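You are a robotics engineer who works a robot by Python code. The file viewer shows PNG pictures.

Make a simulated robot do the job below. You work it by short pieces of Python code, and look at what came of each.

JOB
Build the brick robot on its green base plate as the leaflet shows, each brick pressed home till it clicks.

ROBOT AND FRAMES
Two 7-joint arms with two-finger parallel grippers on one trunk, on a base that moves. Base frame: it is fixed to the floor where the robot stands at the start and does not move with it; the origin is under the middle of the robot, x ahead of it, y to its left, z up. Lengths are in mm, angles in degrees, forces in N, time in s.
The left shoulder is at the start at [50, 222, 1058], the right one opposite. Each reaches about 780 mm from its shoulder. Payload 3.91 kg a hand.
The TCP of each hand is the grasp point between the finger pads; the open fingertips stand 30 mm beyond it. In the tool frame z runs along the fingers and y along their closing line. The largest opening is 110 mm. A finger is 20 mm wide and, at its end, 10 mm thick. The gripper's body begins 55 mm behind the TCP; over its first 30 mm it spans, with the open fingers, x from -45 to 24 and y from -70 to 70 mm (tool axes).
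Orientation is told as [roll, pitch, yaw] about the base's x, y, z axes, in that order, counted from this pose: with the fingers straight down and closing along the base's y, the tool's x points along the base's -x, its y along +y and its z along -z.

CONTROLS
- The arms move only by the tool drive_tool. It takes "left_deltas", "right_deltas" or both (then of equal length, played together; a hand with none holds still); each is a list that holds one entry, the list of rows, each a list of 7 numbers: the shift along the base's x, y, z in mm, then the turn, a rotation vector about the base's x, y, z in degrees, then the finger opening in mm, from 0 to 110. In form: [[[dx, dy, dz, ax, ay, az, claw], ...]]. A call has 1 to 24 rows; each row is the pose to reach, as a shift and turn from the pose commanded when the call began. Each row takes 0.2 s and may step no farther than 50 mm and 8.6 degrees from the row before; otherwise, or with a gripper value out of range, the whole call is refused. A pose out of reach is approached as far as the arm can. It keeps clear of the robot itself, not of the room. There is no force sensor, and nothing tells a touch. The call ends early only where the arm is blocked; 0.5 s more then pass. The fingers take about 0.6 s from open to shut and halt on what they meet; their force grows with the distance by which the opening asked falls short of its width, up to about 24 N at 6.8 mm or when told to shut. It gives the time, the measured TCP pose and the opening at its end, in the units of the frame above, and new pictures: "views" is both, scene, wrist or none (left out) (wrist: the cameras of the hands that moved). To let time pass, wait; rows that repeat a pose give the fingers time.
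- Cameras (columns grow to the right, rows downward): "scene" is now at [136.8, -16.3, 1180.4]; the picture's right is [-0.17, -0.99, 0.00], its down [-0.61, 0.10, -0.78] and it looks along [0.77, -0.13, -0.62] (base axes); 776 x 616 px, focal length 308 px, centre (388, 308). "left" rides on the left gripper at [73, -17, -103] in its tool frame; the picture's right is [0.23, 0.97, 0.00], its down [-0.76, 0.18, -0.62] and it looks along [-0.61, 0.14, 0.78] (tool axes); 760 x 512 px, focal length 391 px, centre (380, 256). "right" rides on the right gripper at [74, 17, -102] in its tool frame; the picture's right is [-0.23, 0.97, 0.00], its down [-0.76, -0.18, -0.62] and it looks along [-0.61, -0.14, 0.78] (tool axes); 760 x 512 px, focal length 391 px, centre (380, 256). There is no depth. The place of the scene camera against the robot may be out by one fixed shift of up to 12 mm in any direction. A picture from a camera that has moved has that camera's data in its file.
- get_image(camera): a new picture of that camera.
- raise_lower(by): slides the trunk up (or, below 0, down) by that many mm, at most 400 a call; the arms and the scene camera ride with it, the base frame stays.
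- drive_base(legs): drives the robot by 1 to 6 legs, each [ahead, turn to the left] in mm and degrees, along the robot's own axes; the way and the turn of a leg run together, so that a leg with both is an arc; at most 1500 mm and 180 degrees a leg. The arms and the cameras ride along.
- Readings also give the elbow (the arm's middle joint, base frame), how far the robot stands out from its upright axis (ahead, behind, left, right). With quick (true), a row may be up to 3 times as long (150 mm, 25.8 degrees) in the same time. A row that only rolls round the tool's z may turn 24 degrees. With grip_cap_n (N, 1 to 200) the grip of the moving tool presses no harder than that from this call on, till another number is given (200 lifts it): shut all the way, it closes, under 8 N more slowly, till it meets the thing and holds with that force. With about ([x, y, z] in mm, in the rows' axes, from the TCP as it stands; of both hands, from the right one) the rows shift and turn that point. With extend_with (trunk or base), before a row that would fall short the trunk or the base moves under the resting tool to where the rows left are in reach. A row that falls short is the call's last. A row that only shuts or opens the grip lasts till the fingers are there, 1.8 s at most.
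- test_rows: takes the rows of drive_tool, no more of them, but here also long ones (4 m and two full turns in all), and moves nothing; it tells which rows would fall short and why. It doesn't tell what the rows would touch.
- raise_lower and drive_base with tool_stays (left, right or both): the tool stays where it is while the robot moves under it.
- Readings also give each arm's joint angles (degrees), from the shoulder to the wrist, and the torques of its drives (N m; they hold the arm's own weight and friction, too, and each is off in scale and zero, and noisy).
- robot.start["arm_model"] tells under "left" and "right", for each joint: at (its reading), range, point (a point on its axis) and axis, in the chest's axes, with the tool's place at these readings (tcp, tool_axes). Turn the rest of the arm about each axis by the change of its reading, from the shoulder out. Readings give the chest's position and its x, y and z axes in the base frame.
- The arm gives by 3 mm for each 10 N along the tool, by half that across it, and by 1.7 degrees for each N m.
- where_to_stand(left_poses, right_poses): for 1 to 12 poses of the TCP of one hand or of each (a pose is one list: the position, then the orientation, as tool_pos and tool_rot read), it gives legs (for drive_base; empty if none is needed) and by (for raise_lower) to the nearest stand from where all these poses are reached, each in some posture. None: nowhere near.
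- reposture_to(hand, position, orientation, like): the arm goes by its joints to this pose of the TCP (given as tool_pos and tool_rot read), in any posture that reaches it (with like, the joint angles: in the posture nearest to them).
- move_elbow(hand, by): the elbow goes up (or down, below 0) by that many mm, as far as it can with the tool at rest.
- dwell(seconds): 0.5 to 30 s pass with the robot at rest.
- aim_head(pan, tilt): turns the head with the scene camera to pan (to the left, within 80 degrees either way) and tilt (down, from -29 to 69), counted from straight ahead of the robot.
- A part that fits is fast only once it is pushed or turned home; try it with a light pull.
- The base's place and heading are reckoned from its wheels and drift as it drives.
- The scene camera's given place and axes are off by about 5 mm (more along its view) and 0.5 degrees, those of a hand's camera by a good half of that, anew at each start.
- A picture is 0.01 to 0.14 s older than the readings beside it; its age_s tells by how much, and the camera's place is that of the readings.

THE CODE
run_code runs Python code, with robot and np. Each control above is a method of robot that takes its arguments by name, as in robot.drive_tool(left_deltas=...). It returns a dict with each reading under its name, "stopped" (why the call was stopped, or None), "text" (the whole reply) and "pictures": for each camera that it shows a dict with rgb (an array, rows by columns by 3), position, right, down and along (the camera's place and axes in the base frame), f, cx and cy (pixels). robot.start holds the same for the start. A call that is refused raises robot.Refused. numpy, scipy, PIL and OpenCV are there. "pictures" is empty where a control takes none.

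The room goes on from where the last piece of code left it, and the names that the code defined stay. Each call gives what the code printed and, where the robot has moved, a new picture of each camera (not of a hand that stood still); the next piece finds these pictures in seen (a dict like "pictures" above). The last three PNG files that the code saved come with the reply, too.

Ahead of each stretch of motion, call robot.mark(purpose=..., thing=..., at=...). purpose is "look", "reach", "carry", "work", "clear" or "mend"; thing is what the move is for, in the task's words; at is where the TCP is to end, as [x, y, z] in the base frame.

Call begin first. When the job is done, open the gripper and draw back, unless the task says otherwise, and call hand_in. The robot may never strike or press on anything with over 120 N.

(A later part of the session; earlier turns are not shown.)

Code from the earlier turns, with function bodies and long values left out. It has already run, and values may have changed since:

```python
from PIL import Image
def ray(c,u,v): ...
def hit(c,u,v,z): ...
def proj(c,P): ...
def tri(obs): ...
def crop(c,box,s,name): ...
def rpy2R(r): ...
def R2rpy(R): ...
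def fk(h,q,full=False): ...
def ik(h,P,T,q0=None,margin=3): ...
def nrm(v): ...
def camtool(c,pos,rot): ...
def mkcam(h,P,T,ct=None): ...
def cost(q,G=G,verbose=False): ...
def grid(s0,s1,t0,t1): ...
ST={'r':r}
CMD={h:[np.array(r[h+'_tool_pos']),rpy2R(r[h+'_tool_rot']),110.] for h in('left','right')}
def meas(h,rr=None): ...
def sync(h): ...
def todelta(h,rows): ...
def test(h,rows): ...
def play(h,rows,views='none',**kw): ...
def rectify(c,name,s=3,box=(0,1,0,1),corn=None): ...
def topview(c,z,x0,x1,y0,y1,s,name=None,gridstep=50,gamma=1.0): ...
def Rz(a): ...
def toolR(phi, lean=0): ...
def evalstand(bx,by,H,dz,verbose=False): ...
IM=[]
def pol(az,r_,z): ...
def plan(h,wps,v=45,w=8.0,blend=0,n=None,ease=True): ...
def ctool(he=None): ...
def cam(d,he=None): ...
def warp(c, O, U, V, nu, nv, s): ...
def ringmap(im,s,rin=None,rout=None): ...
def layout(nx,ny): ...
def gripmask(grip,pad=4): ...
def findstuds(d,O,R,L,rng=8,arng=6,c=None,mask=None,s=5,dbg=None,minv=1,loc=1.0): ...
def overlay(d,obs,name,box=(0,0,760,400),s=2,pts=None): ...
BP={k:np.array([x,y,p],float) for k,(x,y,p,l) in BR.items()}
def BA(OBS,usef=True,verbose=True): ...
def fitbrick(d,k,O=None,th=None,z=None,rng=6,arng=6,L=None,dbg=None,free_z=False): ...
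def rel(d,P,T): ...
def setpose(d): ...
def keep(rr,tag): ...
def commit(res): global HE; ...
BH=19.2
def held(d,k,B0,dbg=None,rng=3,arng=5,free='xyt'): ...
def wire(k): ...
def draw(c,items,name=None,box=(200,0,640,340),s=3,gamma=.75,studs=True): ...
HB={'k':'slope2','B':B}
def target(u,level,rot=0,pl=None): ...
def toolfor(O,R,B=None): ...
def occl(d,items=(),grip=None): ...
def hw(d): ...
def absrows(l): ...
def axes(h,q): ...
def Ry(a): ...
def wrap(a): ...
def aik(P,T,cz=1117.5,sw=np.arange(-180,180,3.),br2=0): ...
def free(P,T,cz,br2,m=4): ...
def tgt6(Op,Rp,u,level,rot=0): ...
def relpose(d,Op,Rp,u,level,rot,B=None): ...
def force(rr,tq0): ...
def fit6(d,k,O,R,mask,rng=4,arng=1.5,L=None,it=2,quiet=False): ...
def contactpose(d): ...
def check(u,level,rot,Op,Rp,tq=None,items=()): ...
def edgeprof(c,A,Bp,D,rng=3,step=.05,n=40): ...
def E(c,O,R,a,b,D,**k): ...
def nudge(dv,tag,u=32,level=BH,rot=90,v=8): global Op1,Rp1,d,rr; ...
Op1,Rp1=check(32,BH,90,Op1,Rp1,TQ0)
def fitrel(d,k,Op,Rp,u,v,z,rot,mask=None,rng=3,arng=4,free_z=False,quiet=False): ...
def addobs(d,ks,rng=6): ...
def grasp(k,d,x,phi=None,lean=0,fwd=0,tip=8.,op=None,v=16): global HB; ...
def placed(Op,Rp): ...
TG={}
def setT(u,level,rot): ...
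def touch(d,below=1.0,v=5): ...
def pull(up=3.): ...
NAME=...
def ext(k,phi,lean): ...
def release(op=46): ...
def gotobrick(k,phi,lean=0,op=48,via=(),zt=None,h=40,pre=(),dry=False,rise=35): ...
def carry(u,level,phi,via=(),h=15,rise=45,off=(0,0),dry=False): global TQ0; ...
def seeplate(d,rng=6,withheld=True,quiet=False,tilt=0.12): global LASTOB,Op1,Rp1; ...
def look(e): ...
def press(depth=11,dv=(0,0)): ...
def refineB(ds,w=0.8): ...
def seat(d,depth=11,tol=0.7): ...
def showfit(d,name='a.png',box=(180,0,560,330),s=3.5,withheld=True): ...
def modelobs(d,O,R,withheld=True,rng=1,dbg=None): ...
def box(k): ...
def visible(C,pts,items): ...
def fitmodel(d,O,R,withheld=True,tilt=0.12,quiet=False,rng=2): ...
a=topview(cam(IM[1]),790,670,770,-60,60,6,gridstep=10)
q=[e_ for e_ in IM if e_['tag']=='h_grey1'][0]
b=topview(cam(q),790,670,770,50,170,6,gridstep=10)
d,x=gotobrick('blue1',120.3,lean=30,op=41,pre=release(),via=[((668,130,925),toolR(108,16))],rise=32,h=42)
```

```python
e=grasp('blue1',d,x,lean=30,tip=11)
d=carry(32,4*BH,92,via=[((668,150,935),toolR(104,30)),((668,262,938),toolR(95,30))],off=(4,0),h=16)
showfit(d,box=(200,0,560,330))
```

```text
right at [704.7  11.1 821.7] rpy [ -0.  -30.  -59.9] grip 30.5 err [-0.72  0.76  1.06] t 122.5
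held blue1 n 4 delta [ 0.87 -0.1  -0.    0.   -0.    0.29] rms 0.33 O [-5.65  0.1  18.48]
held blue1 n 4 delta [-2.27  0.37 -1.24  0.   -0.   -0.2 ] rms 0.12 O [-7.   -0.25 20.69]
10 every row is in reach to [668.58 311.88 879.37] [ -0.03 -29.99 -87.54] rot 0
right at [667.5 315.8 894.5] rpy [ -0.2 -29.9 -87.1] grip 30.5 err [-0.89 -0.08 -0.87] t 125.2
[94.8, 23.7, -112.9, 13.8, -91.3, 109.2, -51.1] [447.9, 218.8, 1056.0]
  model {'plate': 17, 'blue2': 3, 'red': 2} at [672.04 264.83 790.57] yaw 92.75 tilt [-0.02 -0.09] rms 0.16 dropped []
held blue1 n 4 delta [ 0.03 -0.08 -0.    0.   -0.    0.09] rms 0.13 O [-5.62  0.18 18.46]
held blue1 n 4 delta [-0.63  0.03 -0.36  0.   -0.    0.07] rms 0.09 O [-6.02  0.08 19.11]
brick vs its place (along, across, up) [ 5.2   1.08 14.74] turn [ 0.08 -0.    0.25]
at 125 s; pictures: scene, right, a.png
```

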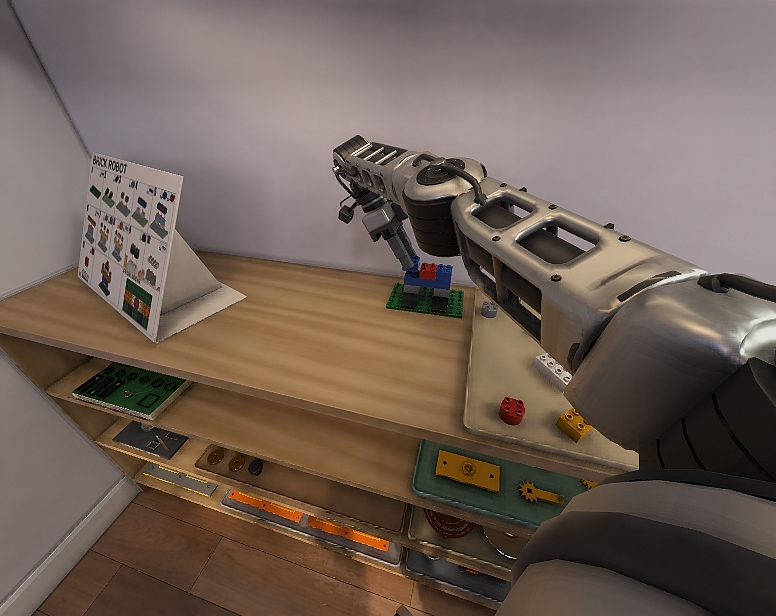

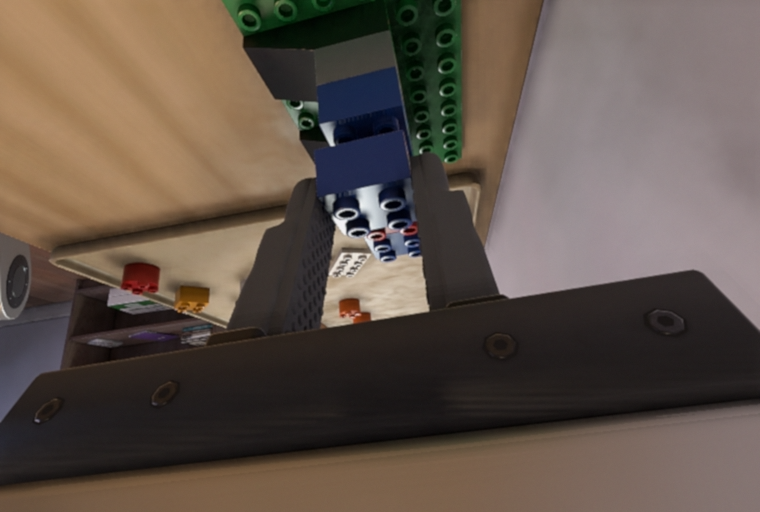

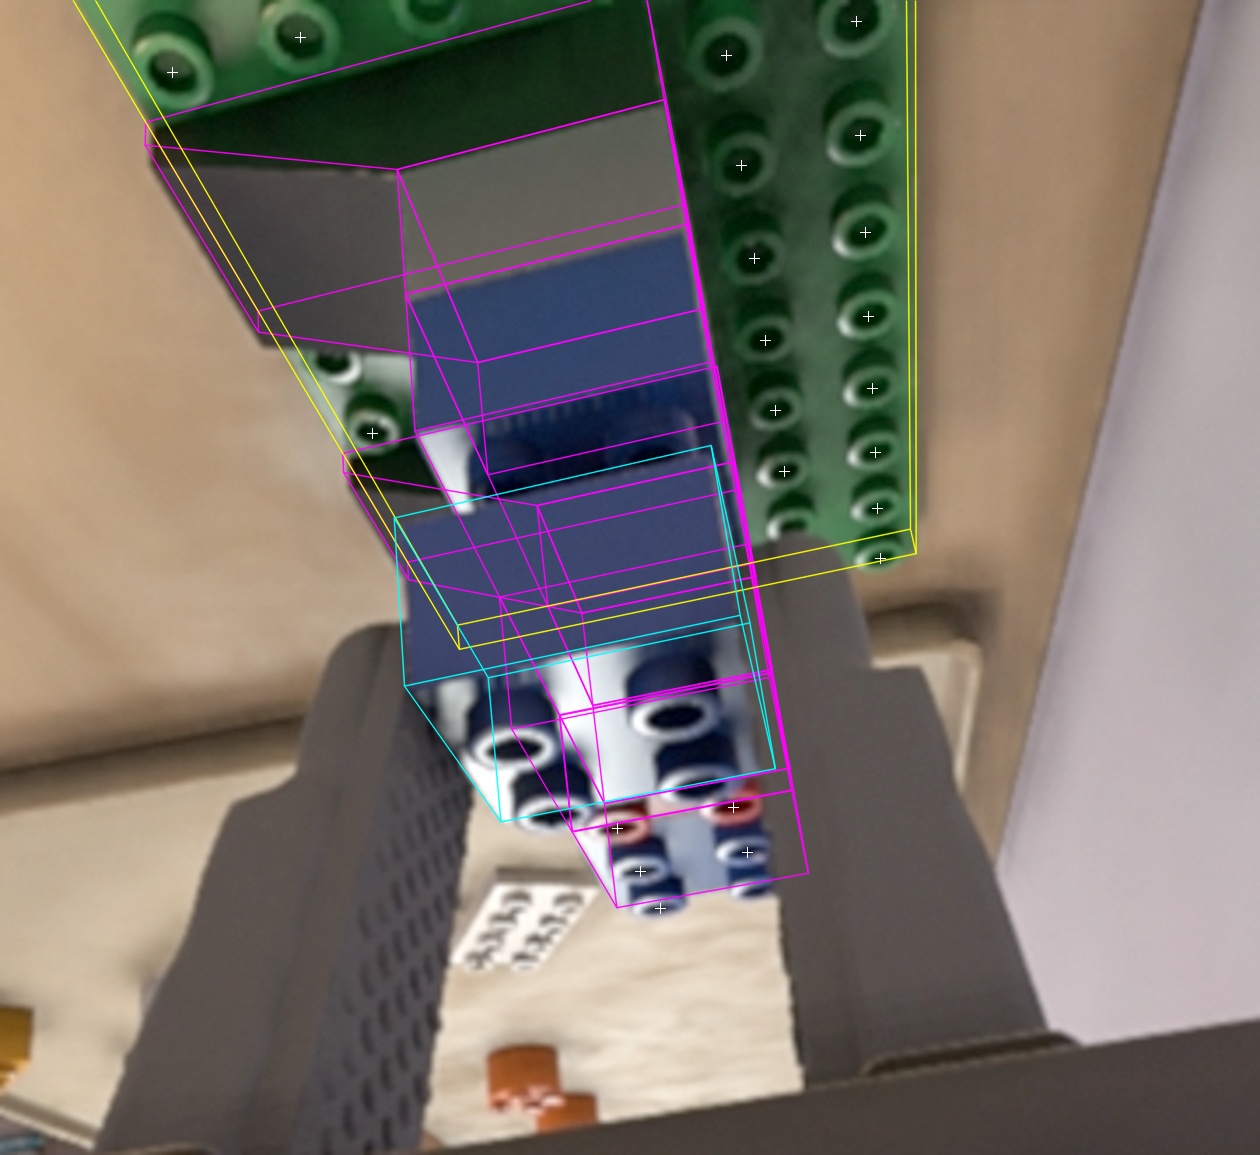

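```python
refineB([d],w=1.0); e,err,x=touch(d); showfit(e,box=(260,20,500,290),s=5); print(ST['r']['right_joint angles'])
```

```text
in hand [-6.01  0.1  19.1 ] dz -0.36 turn [ 0.   -0.    0.01]
right at [670.3 313.1 884.5] rpy [ -0.1 -30.  -87.7] grip 30.5 err [0.55 1.72 0.32] t 126.0
  model {'plate': 18, 'blue2': 3, 'red': 4} at [671.95 265.42 790.55] yaw 92.83 tilt [-0.01 -0.1 ] rms 0.15 dropped []
brick vs its place (along, across, up) [ 0.52 -0.19  4.1 ] turn [ 0.09  0.05 -0.33]
  rel blue1 n 4 u,v,turn,z [32.52 -0.18 -0.35 80.9 ] rms 0.1
  rel blue1 n 4 u,v,turn,z [32.4  -0.16 -0.35 80.83] rms 0.09
  force [ 0.63 -1.52  1.04]
[94.3, 25.5, -112.7, 16.8, -91.0, 108.4, -49.0]
at 126 s; pictures: scene, right, a.png
```

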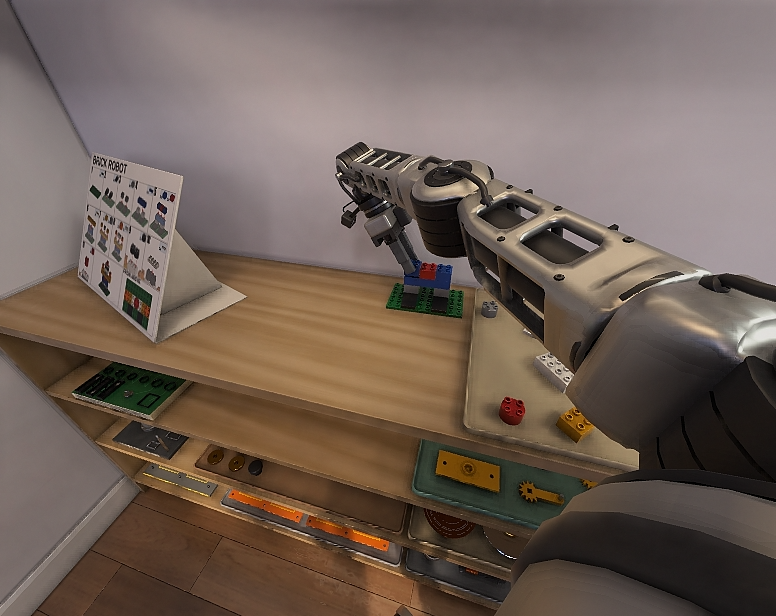

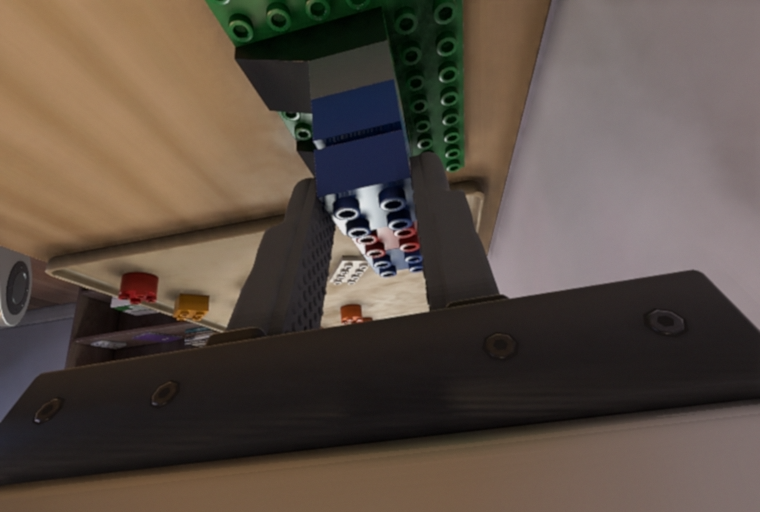

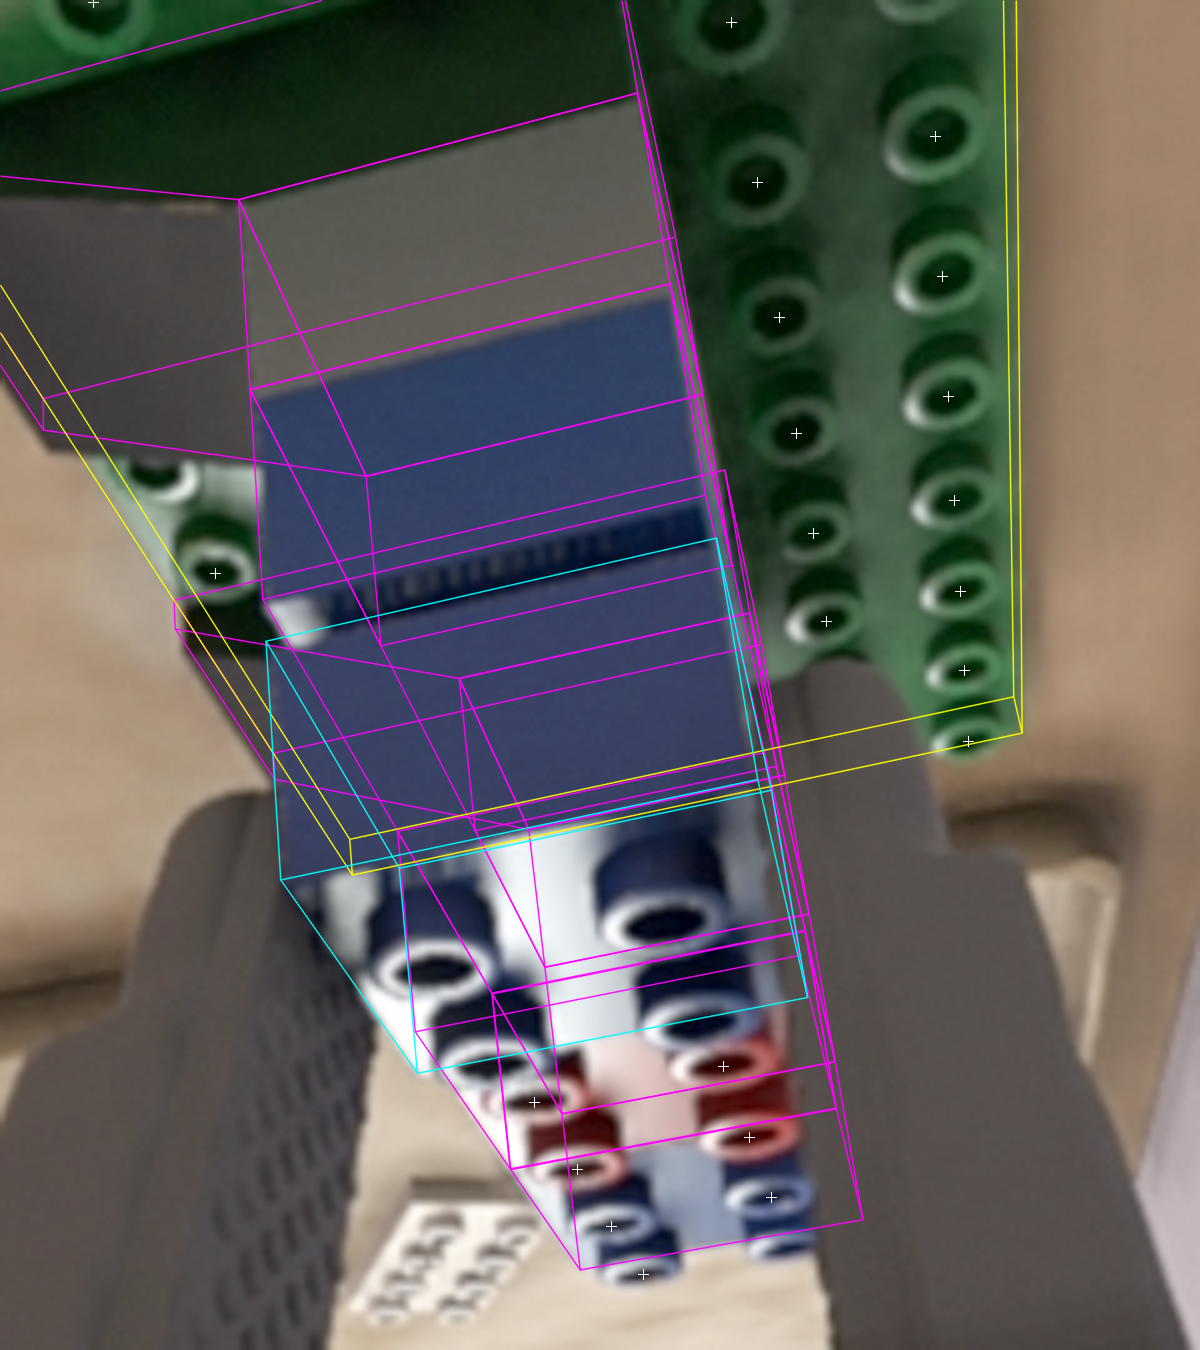

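```python
def press(depth=11,dv=(0,0),drift=(0,0)):
    k=HB['k']; robot.mark(purpose="work", thing="press home: "+NAME[k], at=[float(a) for a in TG['Pt']])
    P1=CMD['right'][0]+Rp1@[dv[0],dv[1],0]-[0,0,0.8]; P=P1+Rp1@[drift[0],drift[1],0]; P[2]=TG['Pc'][2]-depth; T=CMD['right'][1]; TG['xy']=P1[:2].copy()
    rows=[(P1,T,0)] if np.hypot(*dv)>0.25 else []
    rows+=[(P1+(P-P1)*f,T,0) for f in(0.2,0.6,1)]
    rr=play('right',rows,views='wrist'); return look(keep(rr,'press_'+k))
def pull(up=3.):
    k=HB['k']; robot.mark(purpose="work", thing="light pull on "+NAME[k], at=[float(a) for a in TG['Pt']+[0,0,up]])
    P=np.r_[TG['xy'],TG['Pc'][2]+up]
    rr=play('right',plan('right',[(P,None,None)],v=9,ease=False),views='wrist'); out=look(keep(rr,'pull_'+k))
    TG['up']=float(np.clip(Op1[2]-789.7,2.0,5.0)); return out
e,err,x=press(11,dv=(-0.7,0.2),drift=(-0.8,0))
if abs(err[2])<1.0: e,err,x=pull()
showfit(e,box=(260,20,500,290),s=5)
```

```text
right at [669.9 311.5 881.7] rpy [  0.5 -30.  -87.9] grip 30.5 err [ 0.27  1.63 11.72] t 127.2
  model {'plate': 16, 'blue2': 4, 'red': 4} at [671.91 264.26 790.71] yaw 92.41 tilt [ 0.04 -0.04] rms 0.15 dropped []
brick vs its place (along, across, up) [0.4  0.04 0.25] turn [-0.35  0.03  0.14]
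  rel blue1 n 4 u,v,turn,z [32.37  0.06  0.03 77.05] rms 0.07
  rel blue1 n 4 u,v,turn,z [32.06  0.11  0.03 76.89] rms 0.06
  force [ -2.6   -3.69 -20.59]
right at [670.4 312.  884.4] rpy [ -0.2 -29.8 -87.8] grip 30.5 err [0.81 1.33 0.42] t 128.0
  model {'plate': 16, 'blue2': 4, 'red': 4} at [671.18 264.75 793.61] yaw 92.27 tilt [ 0.44 -0.12] rms 0.16 dropped []
brick vs its place (along, across, up) [0.34 0.01 0.25] turn [-0.32 -0.02  0.15]
  rel blue1 n 4 u,v,turn,z [32.27  0.05 -0.   77.05] rms 0.1
  rel blue1 n 4 u,v,turn,z [32.14  0.06 -0.   76.98] rms 0.1
  force [-0.12 -0.49  2.05]
at 128 s; pictures: scene, a.png
```

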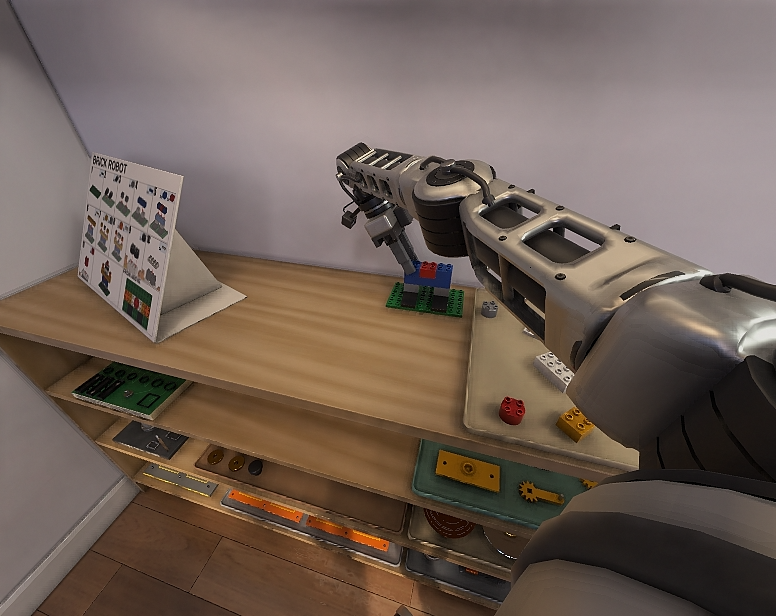

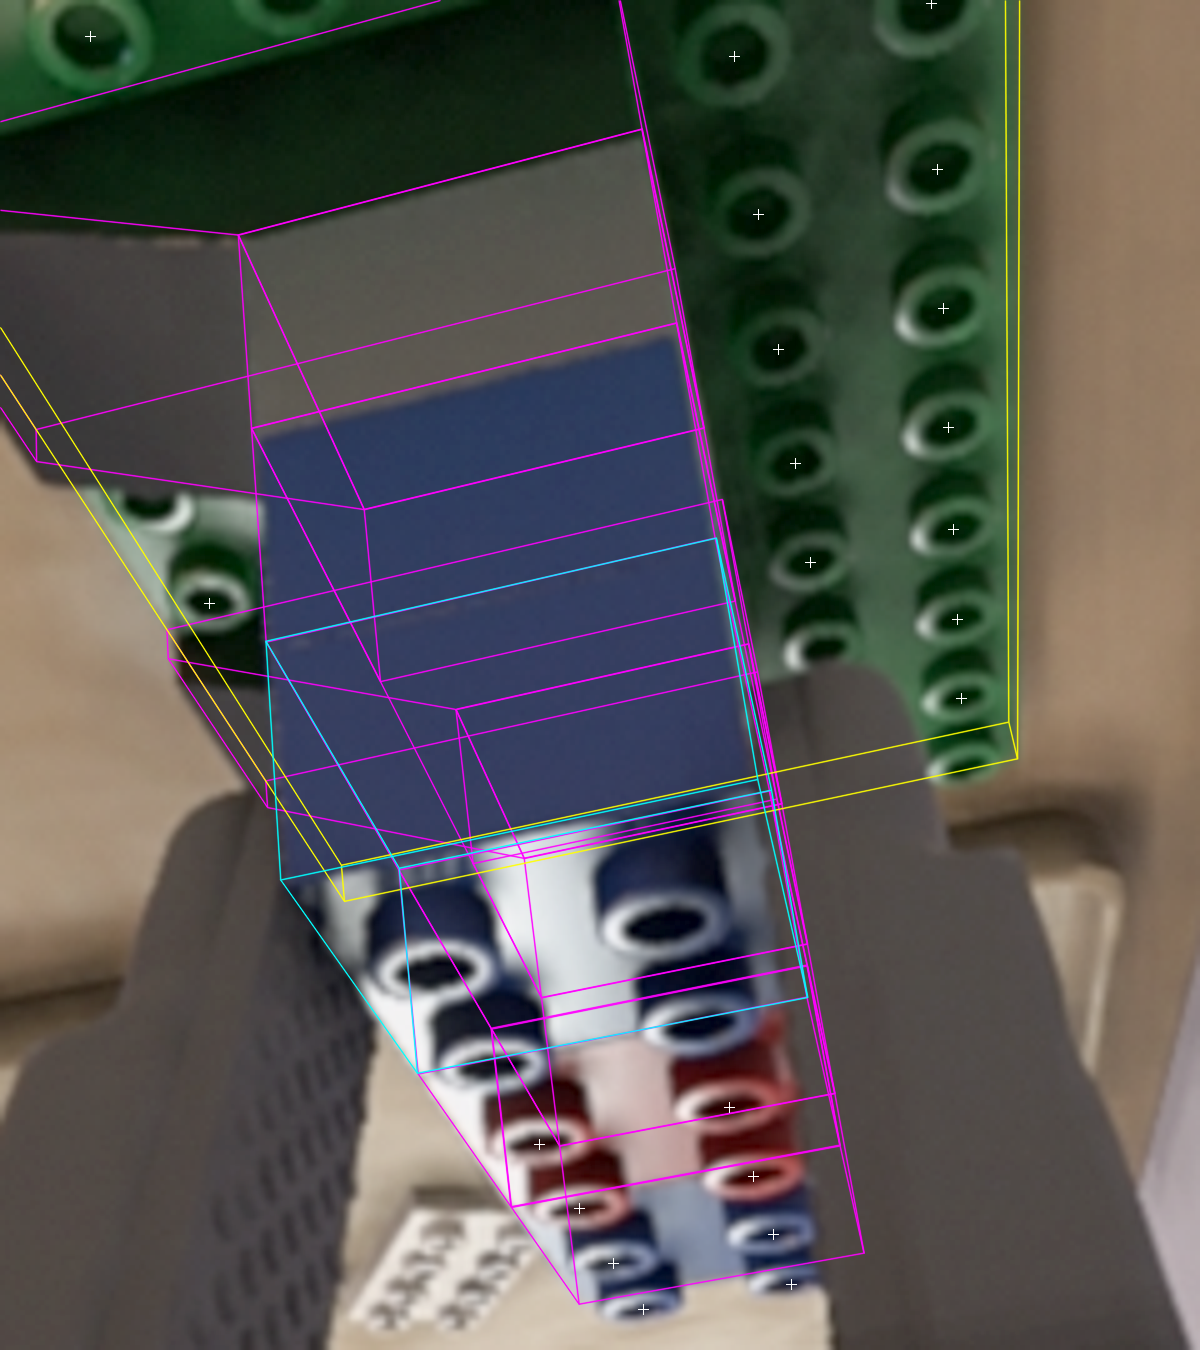

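```python
PH=dict(yel10=(89,0),yel2=(86,0),greyR=(111,0),yel1=(135,0),or1=(48,0),or2=(33,0),white=(37,0),wplate=(62,0),blackR1=(170,14),blackR2=(99,0),redR=(86,0))
PO={k:(np.r_[BP[k][:2],791.]-30*toolR(*v)[:,2],toolR(*v)) for k,v in PH.items()}
PO.update(p10=(np.array([671,265,885.]),toolR(92)),pY=(np.array([668,329,905.]),toolR(92)),pT=(np.array([671,265,1020.]),toolR(92)))
for cz in(1180,1230):
  print(cz)
  for k,(P,T) in PO.items():
    q,_=aik(P,T,cz,np.array([50.,70,90]),1 if k[0]!='p' else 0)
    print(k.ljust(8),'A',free(P,T,cz,0,2),'B',free(P,T,cz,1,2),np.round(q[:,:2]).astype(int).tolist(),'q4',round(q[0,3]))
```

```text
1180
yel10    A [(-156, -126), (102, 156)] B [(-15, 75)] [[76, 134], [93, 143], [108, 151]] q4 101
yel2     A [(-156, -141), (-93, -30), (105, 156)] B [(-51, -30), (-9, 48)] [[78, 145], [92, 153], [107, 161]] q4 100
greyR    A [(-159, -30), (54, 159)] B [(15, 33)] [[-73, 108], [-115, 101], [-161, 107]] q4 77
yel1     A [(-129, -9), (9, 21), (96, 147)] B [(-24, -9), (9, 102)] [[60, 111], [93, 122], [112, 136]] q4 134
or1      A [(-159, 3), (93, 159)] B [(-33, 123)] [[70, 116], [95, 123], [115, 131]] q4 92
or2      A [(-159, -9), (96, 159)] B [(-36, 129)] [[79, 121], [97, 128], [113, 134]] q4 79
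white    A [(-147, 27), (87, 147)] B [(-21, 123)] [[41, 105], [93, 111], [120, 123]] q4 116
wplate   A [(-159, -15), (42, 42), (75, 159)] B [(-18, 75), (132, 138)] [[8, 99], [106, 100], [137, 112]] q4 93
blackR1  A [(-132, -30), (54, 150)] B [(12, 36)] [[-72, 104], [-130, 98], [-173, 107]] q4 76
blackR2  A [(-147, -126), (-87, -3), (3, 3), (99, 147)] B [(-36, -3), (3, 87)] [[69, 124], [92, 134], [109, 145]] q4 124
redR     A [(-75, -48), (51, 51), (81, 147)] B [(9, 69)] [[-18, 101], [99, 100], [127, 116]] q4 133
p10      A [(-162, -33), (48, 162)] B [] [[104, 53], [89, 59], [70, 60]] q4 61
pY       A [(-162, -33), (45, 162)] B [] [[100, 43], [90, 47], [78, 48]] q4 50
pT       A [(-126, -21), (60, 126)] B [(21, 69)] [[128, 51], [117, 59], [96, 63]] q4 66
1230
yel10    A [(-159, -123), (-54, -45), (93, 159)] B [(-12, 78)] [[86, 131], [101, 141], [114, 150]] q4 95
yel2     A [(-159, -135), (-87, -30), (96, 159)] B [(-42, -24), (-9, 54)] [[87, 142], [99, 151], [112, 160]] q4 94
greyR    A [(-159, -39), (45, 159)] B [] [[-96, 110], [-131, 106], [-160, 112]] q4 70
yel1     A [(-123, -60), (15, 24), (87, 153)] B [(12, 51)] [[82, 106], [106, 121], [118, 137]] q4 126
or1      A [(-159, 9), (84, 159)] B [(-21, 120)] [[87, 112], [107, 122], [123, 132]] q4 86
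or2      A [(-159, -6), (84, 159)] B [(-24, 123)] [[93, 118], [108, 126], [121, 134]] q4 72
white    A [(-156, -39), (30, 33), (75, 156)] B [(-9, -3), (3, 60)] [[63, 98], [112, 110], [128, 125]] q4 109
wplate   A [(-159, -36), (54, 159)] B [(6, 51)] [[-46, 92], [140, 102], [148, 115]] q4 86
blackR1  A [(-126, -42), (42, 150)] B [] [[-101, 106], [-142, 105], [-168, 112]] q4 68
blackR2  A [(-156, -123), (-84, -6), (6, 6), (93, 156)] B [(-21, -6), (6, 87)] [[83, 119], [101, 132], [115, 145]] q4 117
redR     A [(-81, -57), (57, 153)] B [(33, 42)] [[-68, 97], [136, 101], [136, 119]] q4 126
p10      A [(-159, -36), (42, 159)] B [] [[92, 51], [79, 56], [63, 56]] q4 56
pY       A [(-159, -36), (39, 159)] B [] [[90, 41], [82, 44], [71, 45]] q4 44
pT       A [(-138, -27), (57, 138)] B [(18, 57)] [[120, 52], [107, 60], [86, 63]] q4 66
at 128 s; pictures: none, as the robot has not moved
```

```python
BP['plate']=np.array([671.2,264.3,92.3])
play('right',release())
rr=robot.raise_lower(by=143); ST['r']=rr; CMD['right'][0]=CMD['right'][0]+[0,0,143]
print(rr['right_tool_pos'],CMD['right'][0],rr['chest position'],rr['right_joint angles'])
g=robot.get_image(camera='right'); d=keep(g,'over'); 
d,x=gotobrick('yel10',89.15,via=[((620,150,990),toolR(91,12)),((555,-60,930),toolR(90))],rise=0.01,dry=True)
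```

```text
right at [671.7 312.1 880.5] rpy [ -0.1 -29.8 -87.8] grip 45.5 err [2.11 1.43 0.42] t 128.7
[670.8, 312.6, 1024.4] [ 669.59  310.67 1023.08] [-4.9, 125.0, 1179.4] [95.1, 26.0, -116.3, 18.2, -87.4, 107.8, -48.3]
14 every row is in reach
at 131 s; pictures: scene, right, left
```

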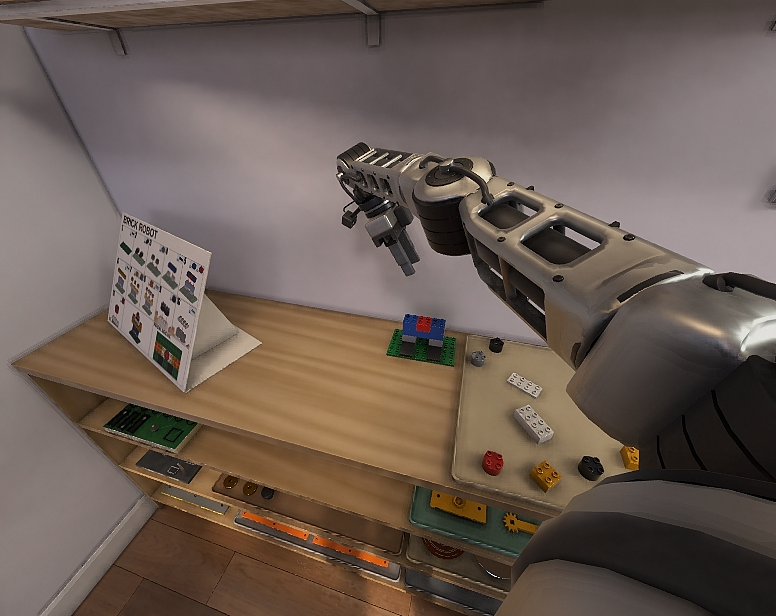

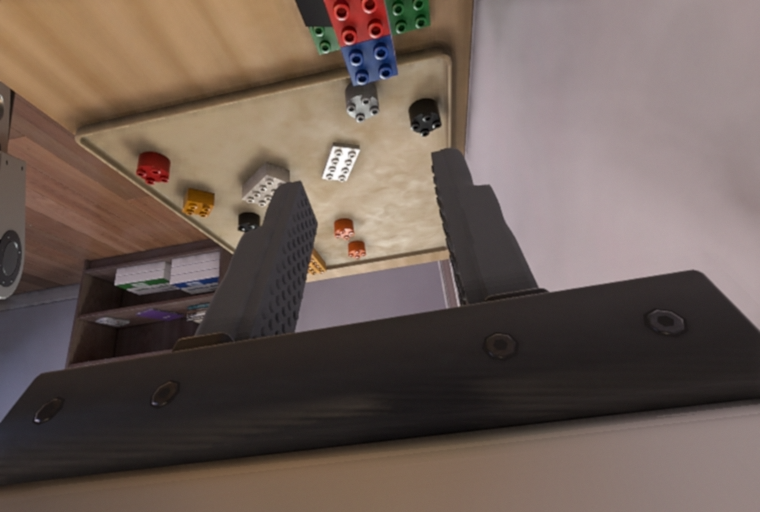

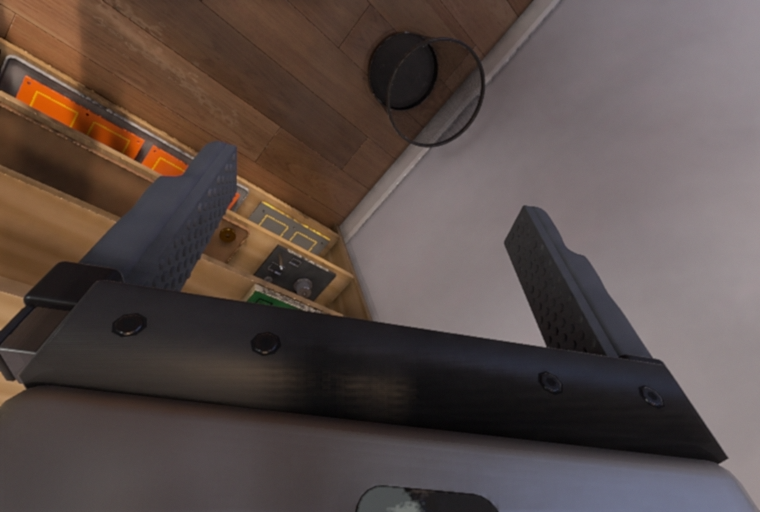

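```python
d,x=gotobrick('yel10',89.15,via=[((620,150,990),toolR(91,12)),((555,-60,930),toolR(90)),((495,-180,900),toolR(89.15))],rise=0.01)
xz,_=fitbrick(d,'yel10',free_z=True); x2,_=fitbrick(d,'yel2',rng=8)
```

```text
14 every row is in reach
right at [ 483.4 -196.8  863.5] rpy [  0.2  -0.1 -90.7] grip 47.6 err [-1.68 -0.01  1.84] t 134.6
[89.8, 146.0, -115.1, 105.7, -97.1, 65.5, -71.9] [225.9, -251.1, 1172.3]
yel10 n 17 pose [ 485.43 -197.7    89.26  807.46] rms 0.08 score 5.8
  off by [ 0.36 -0.91 -0.01]
yel10 n 17 pose [ 485.44 -197.69   89.26  807.49] rms 0.08 score 5.8
few studs yel2 1 (np.float64(-2.6), np.float64(-2.0), np.float64(-3.0))
at 135 s; pictures: scene, right
```

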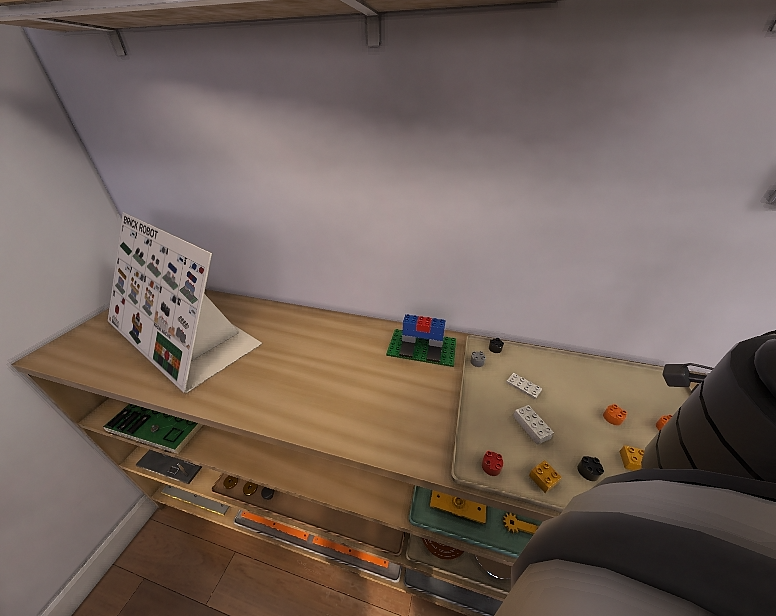

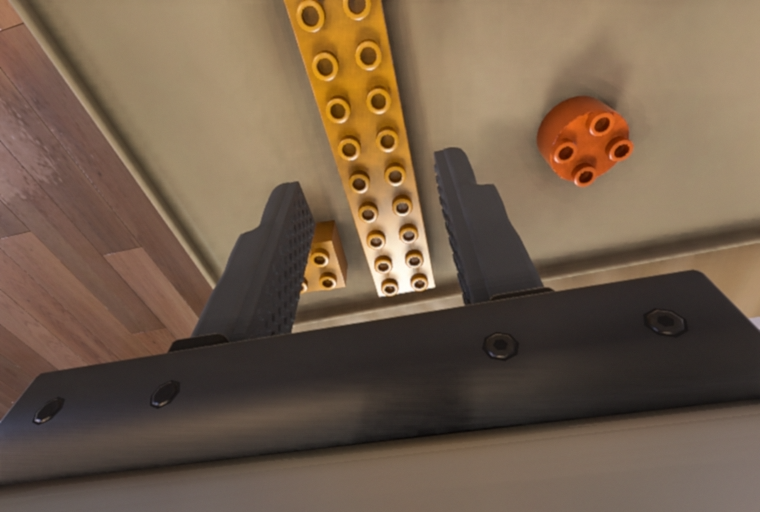

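```python
e=grasp('yel10',d,x)
d=carry(0,5*BH,92,via=[((545,-90,920),toolR(90)),((625,100,945),toolR(91))])
if d is not None: showfit(d,box=(200,0,560,330))
```

```text
right at [ 485.5 -195.   821.7] rpy [  0.2  -0.1 -90.7] grip 30.8 err [0.07 2.7  0.04] t 136.3
held yel10 n 13 delta [ 0.25  0.07  0.   -0.    0.    0.06] rms 0.16 O [ 0.25 -0.09 14.2 ]
held yel10 n 13 delta [ 0.11 -0.04  0.24 -0.   -0.   -0.  ] rms 0.12 O [ 0.36 -0.05 13.96]
14 every row is in reach to [671.28 264.06 899.59] [  0.1  -0.  -87.7] rot 0
right at [672.6 265.9 915. ] rpy [  0.2   0.2 -87.6] grip 30.8 err [1.32 1.84 0.41] t 139.6
[69.4, 60.7, -72.4, 63.4, -98.6, 84.9, -34.3] [502.1, 33.2, 1132.9]
  model {'plate': 11} at [671.02 263.88 790.02] yaw 92.35 tilt [0.02 0.05] rms 0.1 dropped []
held yel10 n 13 delta [-0.04  0.03  0.   -0.    0.   -0.01] rms 0.2 O [ 0.21 -0.12 14.2 ]
held yel10 n 13 delta [ 0.09 -0.02  0.28 -0.   -0.   -0.02] rms 0.13 O [ 0.34 -0.07 13.92]
brick vs its place (along, across, up) [ 0.36 -0.18 14.37] turn [-0.07 -0.22 -0.09]
at 140 s; pictures: scene, right, a.png
```

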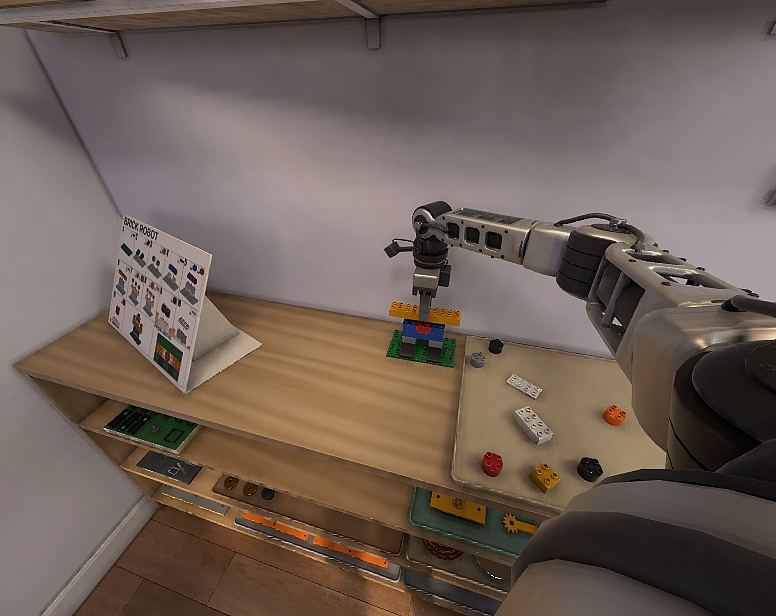

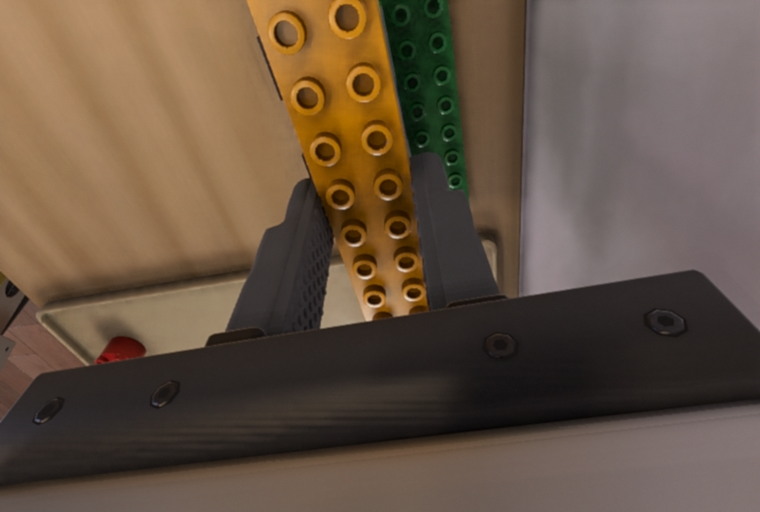

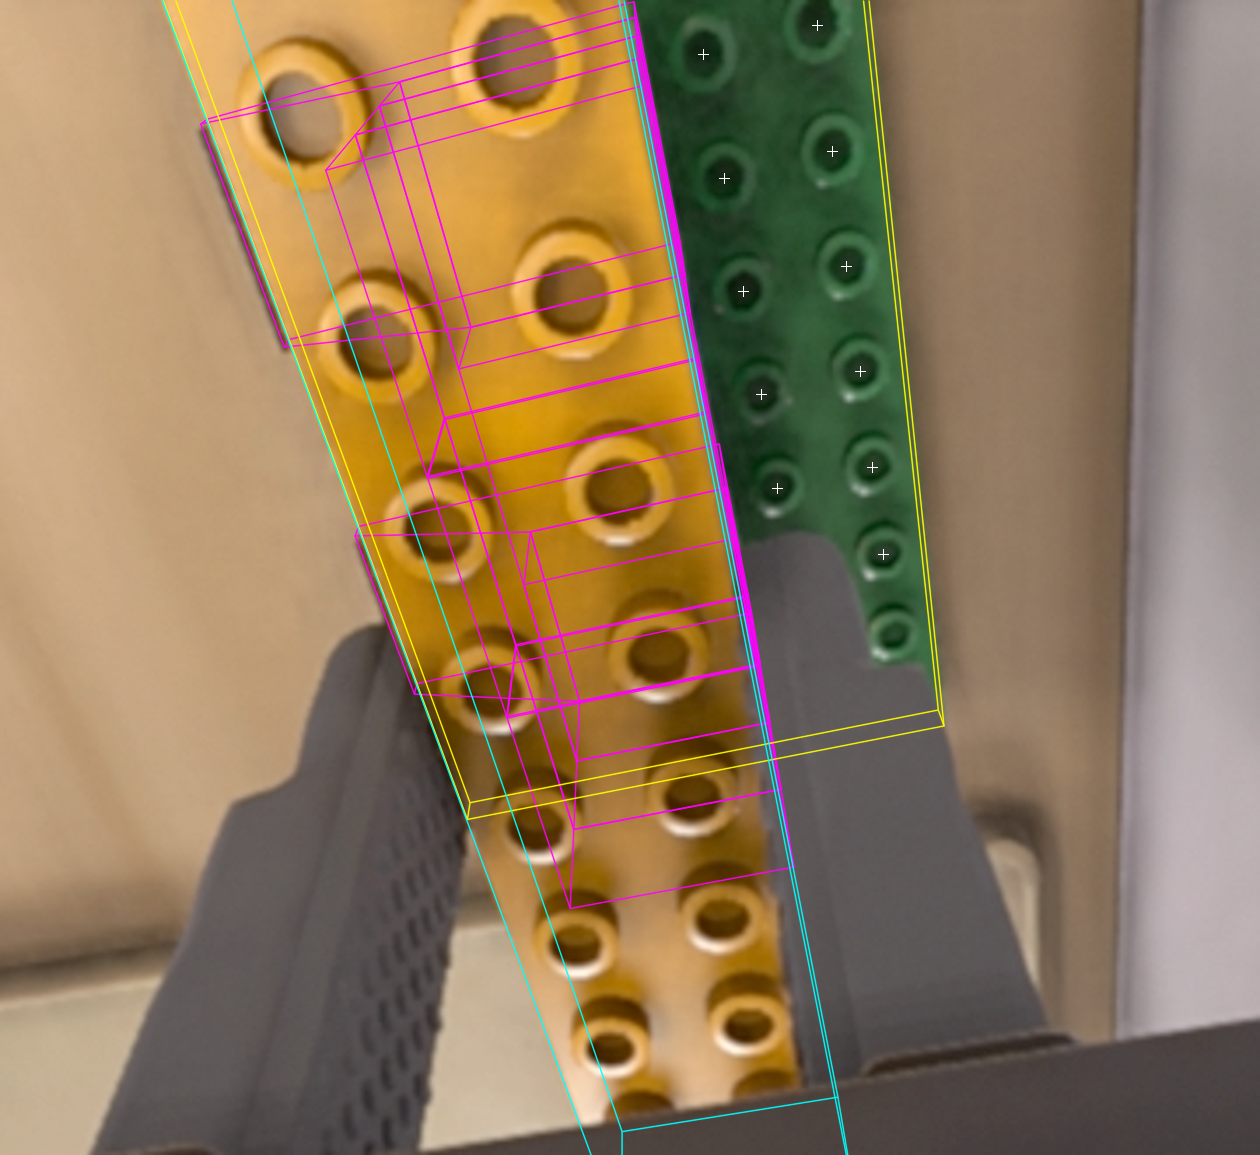

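```python
def seat(d,depth=11,tol=0.75,drift=(0,0)):
    global e,err,x
    e,err,x=touch(d)
    ev=np.array([x[0]-TG['u'],x[1]]); ev=(ev+err[:2])/2
    if np.linalg.norm(ev)>tol or err[2]>5.0: print('NOT CENTRED',ev); return False
    return home(ev,depth,drift)
def home(ev,depth=11,drift=(0,0)):
    global e,err,x
    e,err,x=press(depth,dv=-1.2*np.array(ev),drift=drift)
    if err[2]>0.8 or abs(x[0]-TG['u'])>0.9 or abs(x[1])>0.9: print('NOT HOME'); return False
    e,err2,x=pull()
    ok=err2[2]-err[2]<0.5 and Op1[2]>790.8; print('FAST' if ok else 'LOOSE?'); return ok
refineB([e,d],w=1); ok=seat(d,depth=14)
```

```text
in hand [ 0.34 -0.06 13.94] dz 0.26 turn [-0.   -0.   -0.01]
right at [671.9 265.5 903.2] rpy [  0.3  -0.2 -87.3] grip 30.8 err [0.8  1.87 0.04] t 140.6
  model {'plate': 11} at [671.51 265.05 789.53] yaw 92.37 tilt [0.02 0.18] rms 0.1 dropped []
brick vs its place (along, across, up) [-0.2  -0.03  4.29] turn [-0.16 -0.01  0.27]
  rel yel10 n 13 u,v,turn,z [ -0.21  -0.03   0.24 100.29] rms 0.13
  rel yel10 n 13 u,v,turn,z [ -0.19  -0.03   0.24 100.33] rms 0.12
  force [-0.17  0.71 -1.31]
right at [672.6 265.1 901.4] rpy [  0.3   0.3 -87.6] grip 30.9 err [ 1.54  1.23 15.44] t 141.5
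  model {'plate': 10} at [672.11 265.23 789.66] yaw 92.33 tilt [0.19 0.19] rms 0.09 dropped []
brick vs its place (along, across, up) [-0.3   0.24  2.49] turn [-0.28 -0.39  0.08]
  rel yel10 n 13 u,v,turn,z [-0.49  0.31  0.2  98.49] rms 0.24
  rel yel10 n 13 u,v,turn,z [-0.34  0.26  0.18 98.83] rms 0.16
  force [  2.21   3.26 -28.28]
NOT HOME
at 142 s; pictures: scene, right
```

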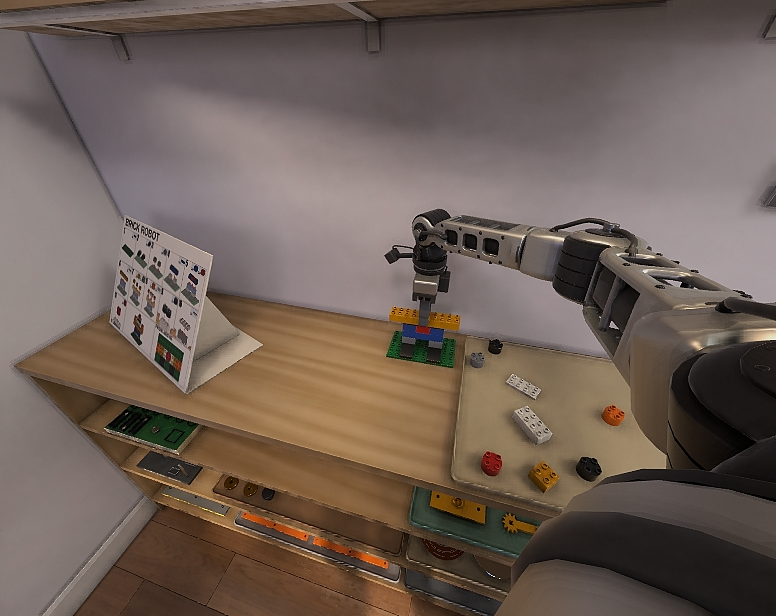

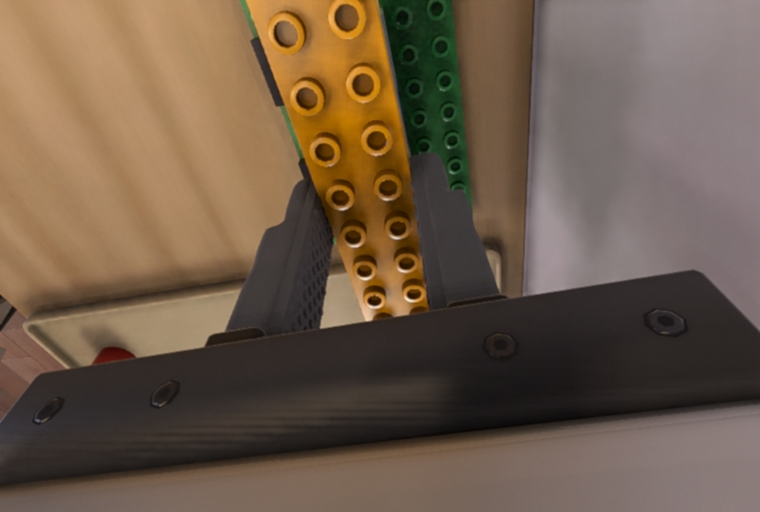

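```python
def more(depth):
    global e,err,x
    P=CMD['right'][0].copy(); P[2]=TG['Pc'][2]-depth
    rr=play('right',plan('right',[(P,None,None)],v=4,ease=False),views='wrist'); e,err,x=look(keep(rr,'press_'+HB['k']))
more(20)
```

```text
right at [672.7 265.3 899.2] rpy [  0.2   0.3 -87.6] grip 30.8 err [ 1.64  1.43 19.24] t 142.2
  model {'plate': 9} at [672.09 265.14 790.52] yaw 92.3 tilt [0.1  0.16] rms 0.09 dropped []
brick vs its place (along, across, up) [-0.03  0.16 -1.46] turn [-0.19 -0.36  0.05]
  rel yel10 n 14 u,v,turn,z [-0.83  0.4   0.29 94.54] rms 0.96
  rel yel10 n 14 u,v,turn,z [-0.22  0.2   0.19 96.11] rms 0.15
  force [  3.26   6.01 -33.52]
at 142 s; pictures: scene, right
```

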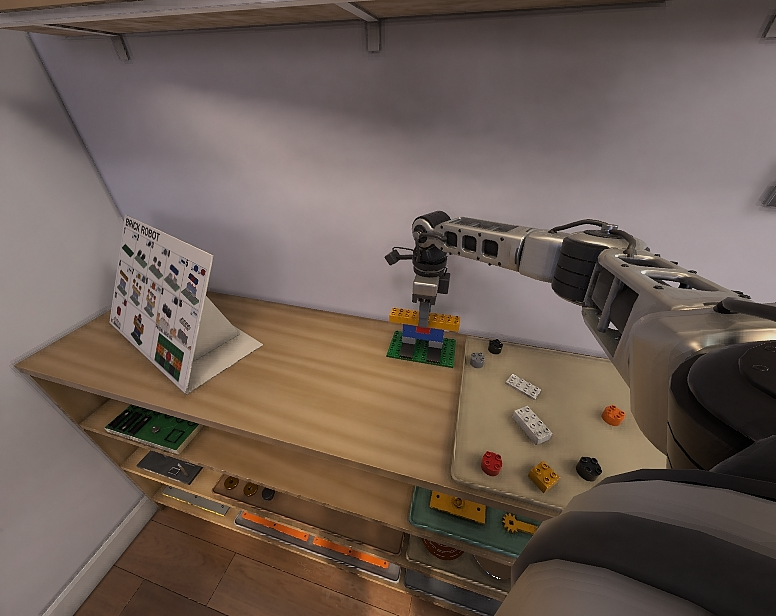

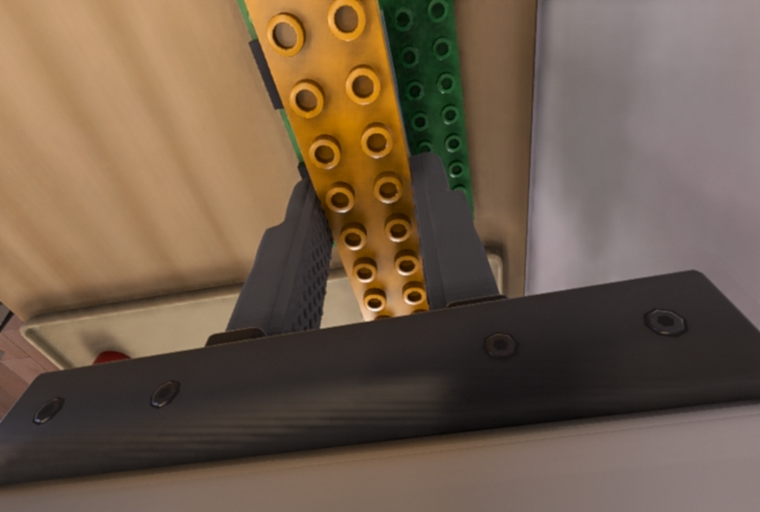

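```python
refineB([e],w=1); TG['Pc']=TG['Pc']-[0,0,1.5]
e,err,x=pull(); print(TG['up'])
held(e,'yel10',HB['B'],free='zp')
```

```text
in hand [ 0.24 -0.06 12.19] dz 1.76 turn [-0.    0.    0.09]
right at [671.4 265.6 901.3] rpy [ -0.1  -0.2 -87.5] grip 30.8 err [ 0.34  1.73 -0.16] t 143.3
  model {'plate': 9} at [670.82 264.25 792.78] yaw 92.47 tilt [0.43 0.83] rms 0.07 dropped []
brick vs its place (along, across, up) [-0.46  0.35  0.51] turn [-0.28 -0.59  0.12]
  rel yel10 n 11 u,v,turn,z [-0.48  0.34  0.18 96.51] rms 0.19
  rel yel10 n 11 u,v,turn,z [-0.55  0.37  0.19 96.32] rms 0.16
  force [-1.09 -0.23  3.13]
3.0836421738899844
held yel10 n 11 delta [-0.04  0.   -0.07 -0.    0.25  0.02] rms 0.11 O [ 0.2  -0.07 12.26]
at 143 s; pictures: scene, left
```

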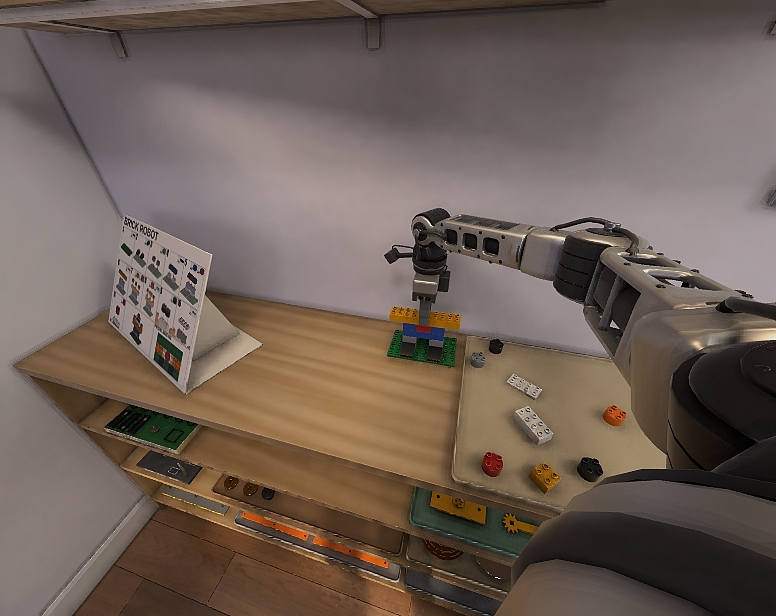

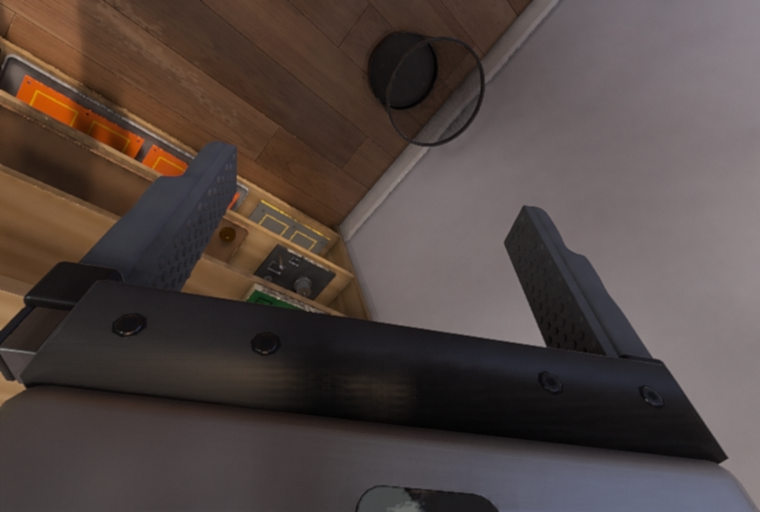

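```python
BP['plate']=np.array([671.0,264.2,92.4])
q=[e_ for e_ in IM if e_['tag']=='h_yel10'][0]; c=cam(q); a=hit(c,320.5,259,807.46); b=hit(c,329,281.5,807.46); th=np.degrees(np.arctan2(*(a-b)[1::-1])); cen=(a+b)/2+Rz(th)@[0,8,0]; print(a,b,th,cen)
BP['yel2']=np.r_[cen[:2],th]
d,x=gotobrick('yel2',th,pre=release(),via=[((630,120,945),toolR(91)),((545,-90,925),toolR(89)),((450,-228,900),toolR(th))],rise=30)
```

```text
[ 447.53 -240.97  807.46] [ 446.89 -256.37  807.46] 87.62883730040366 [ 439.22 -248.34  807.46]
right at [671.9 266.4 900.4] rpy [ -0.1  -0.1 -87.5] grip 45.5 err [0.84 2.53 2.02] t 144.0
15 every row is in reach
right at [ 439.5 -246.7  859.8] rpy [  0.1   0.  -92.4] grip 47.5 err [ 0.28  1.64 -1.86] t 147.6
[59.1, 140.6, -123.8, 104.0, -68.8, 34.6, -87.1] [269.4, -227.5, 1283.5]
yel2 n 4 pose [ 437.74 -249.47   86.31  807.46] rms 0.09 score 5.7
  off by [-1.48 -1.13 -1.32]
at 148 s; pictures: scene, right
```

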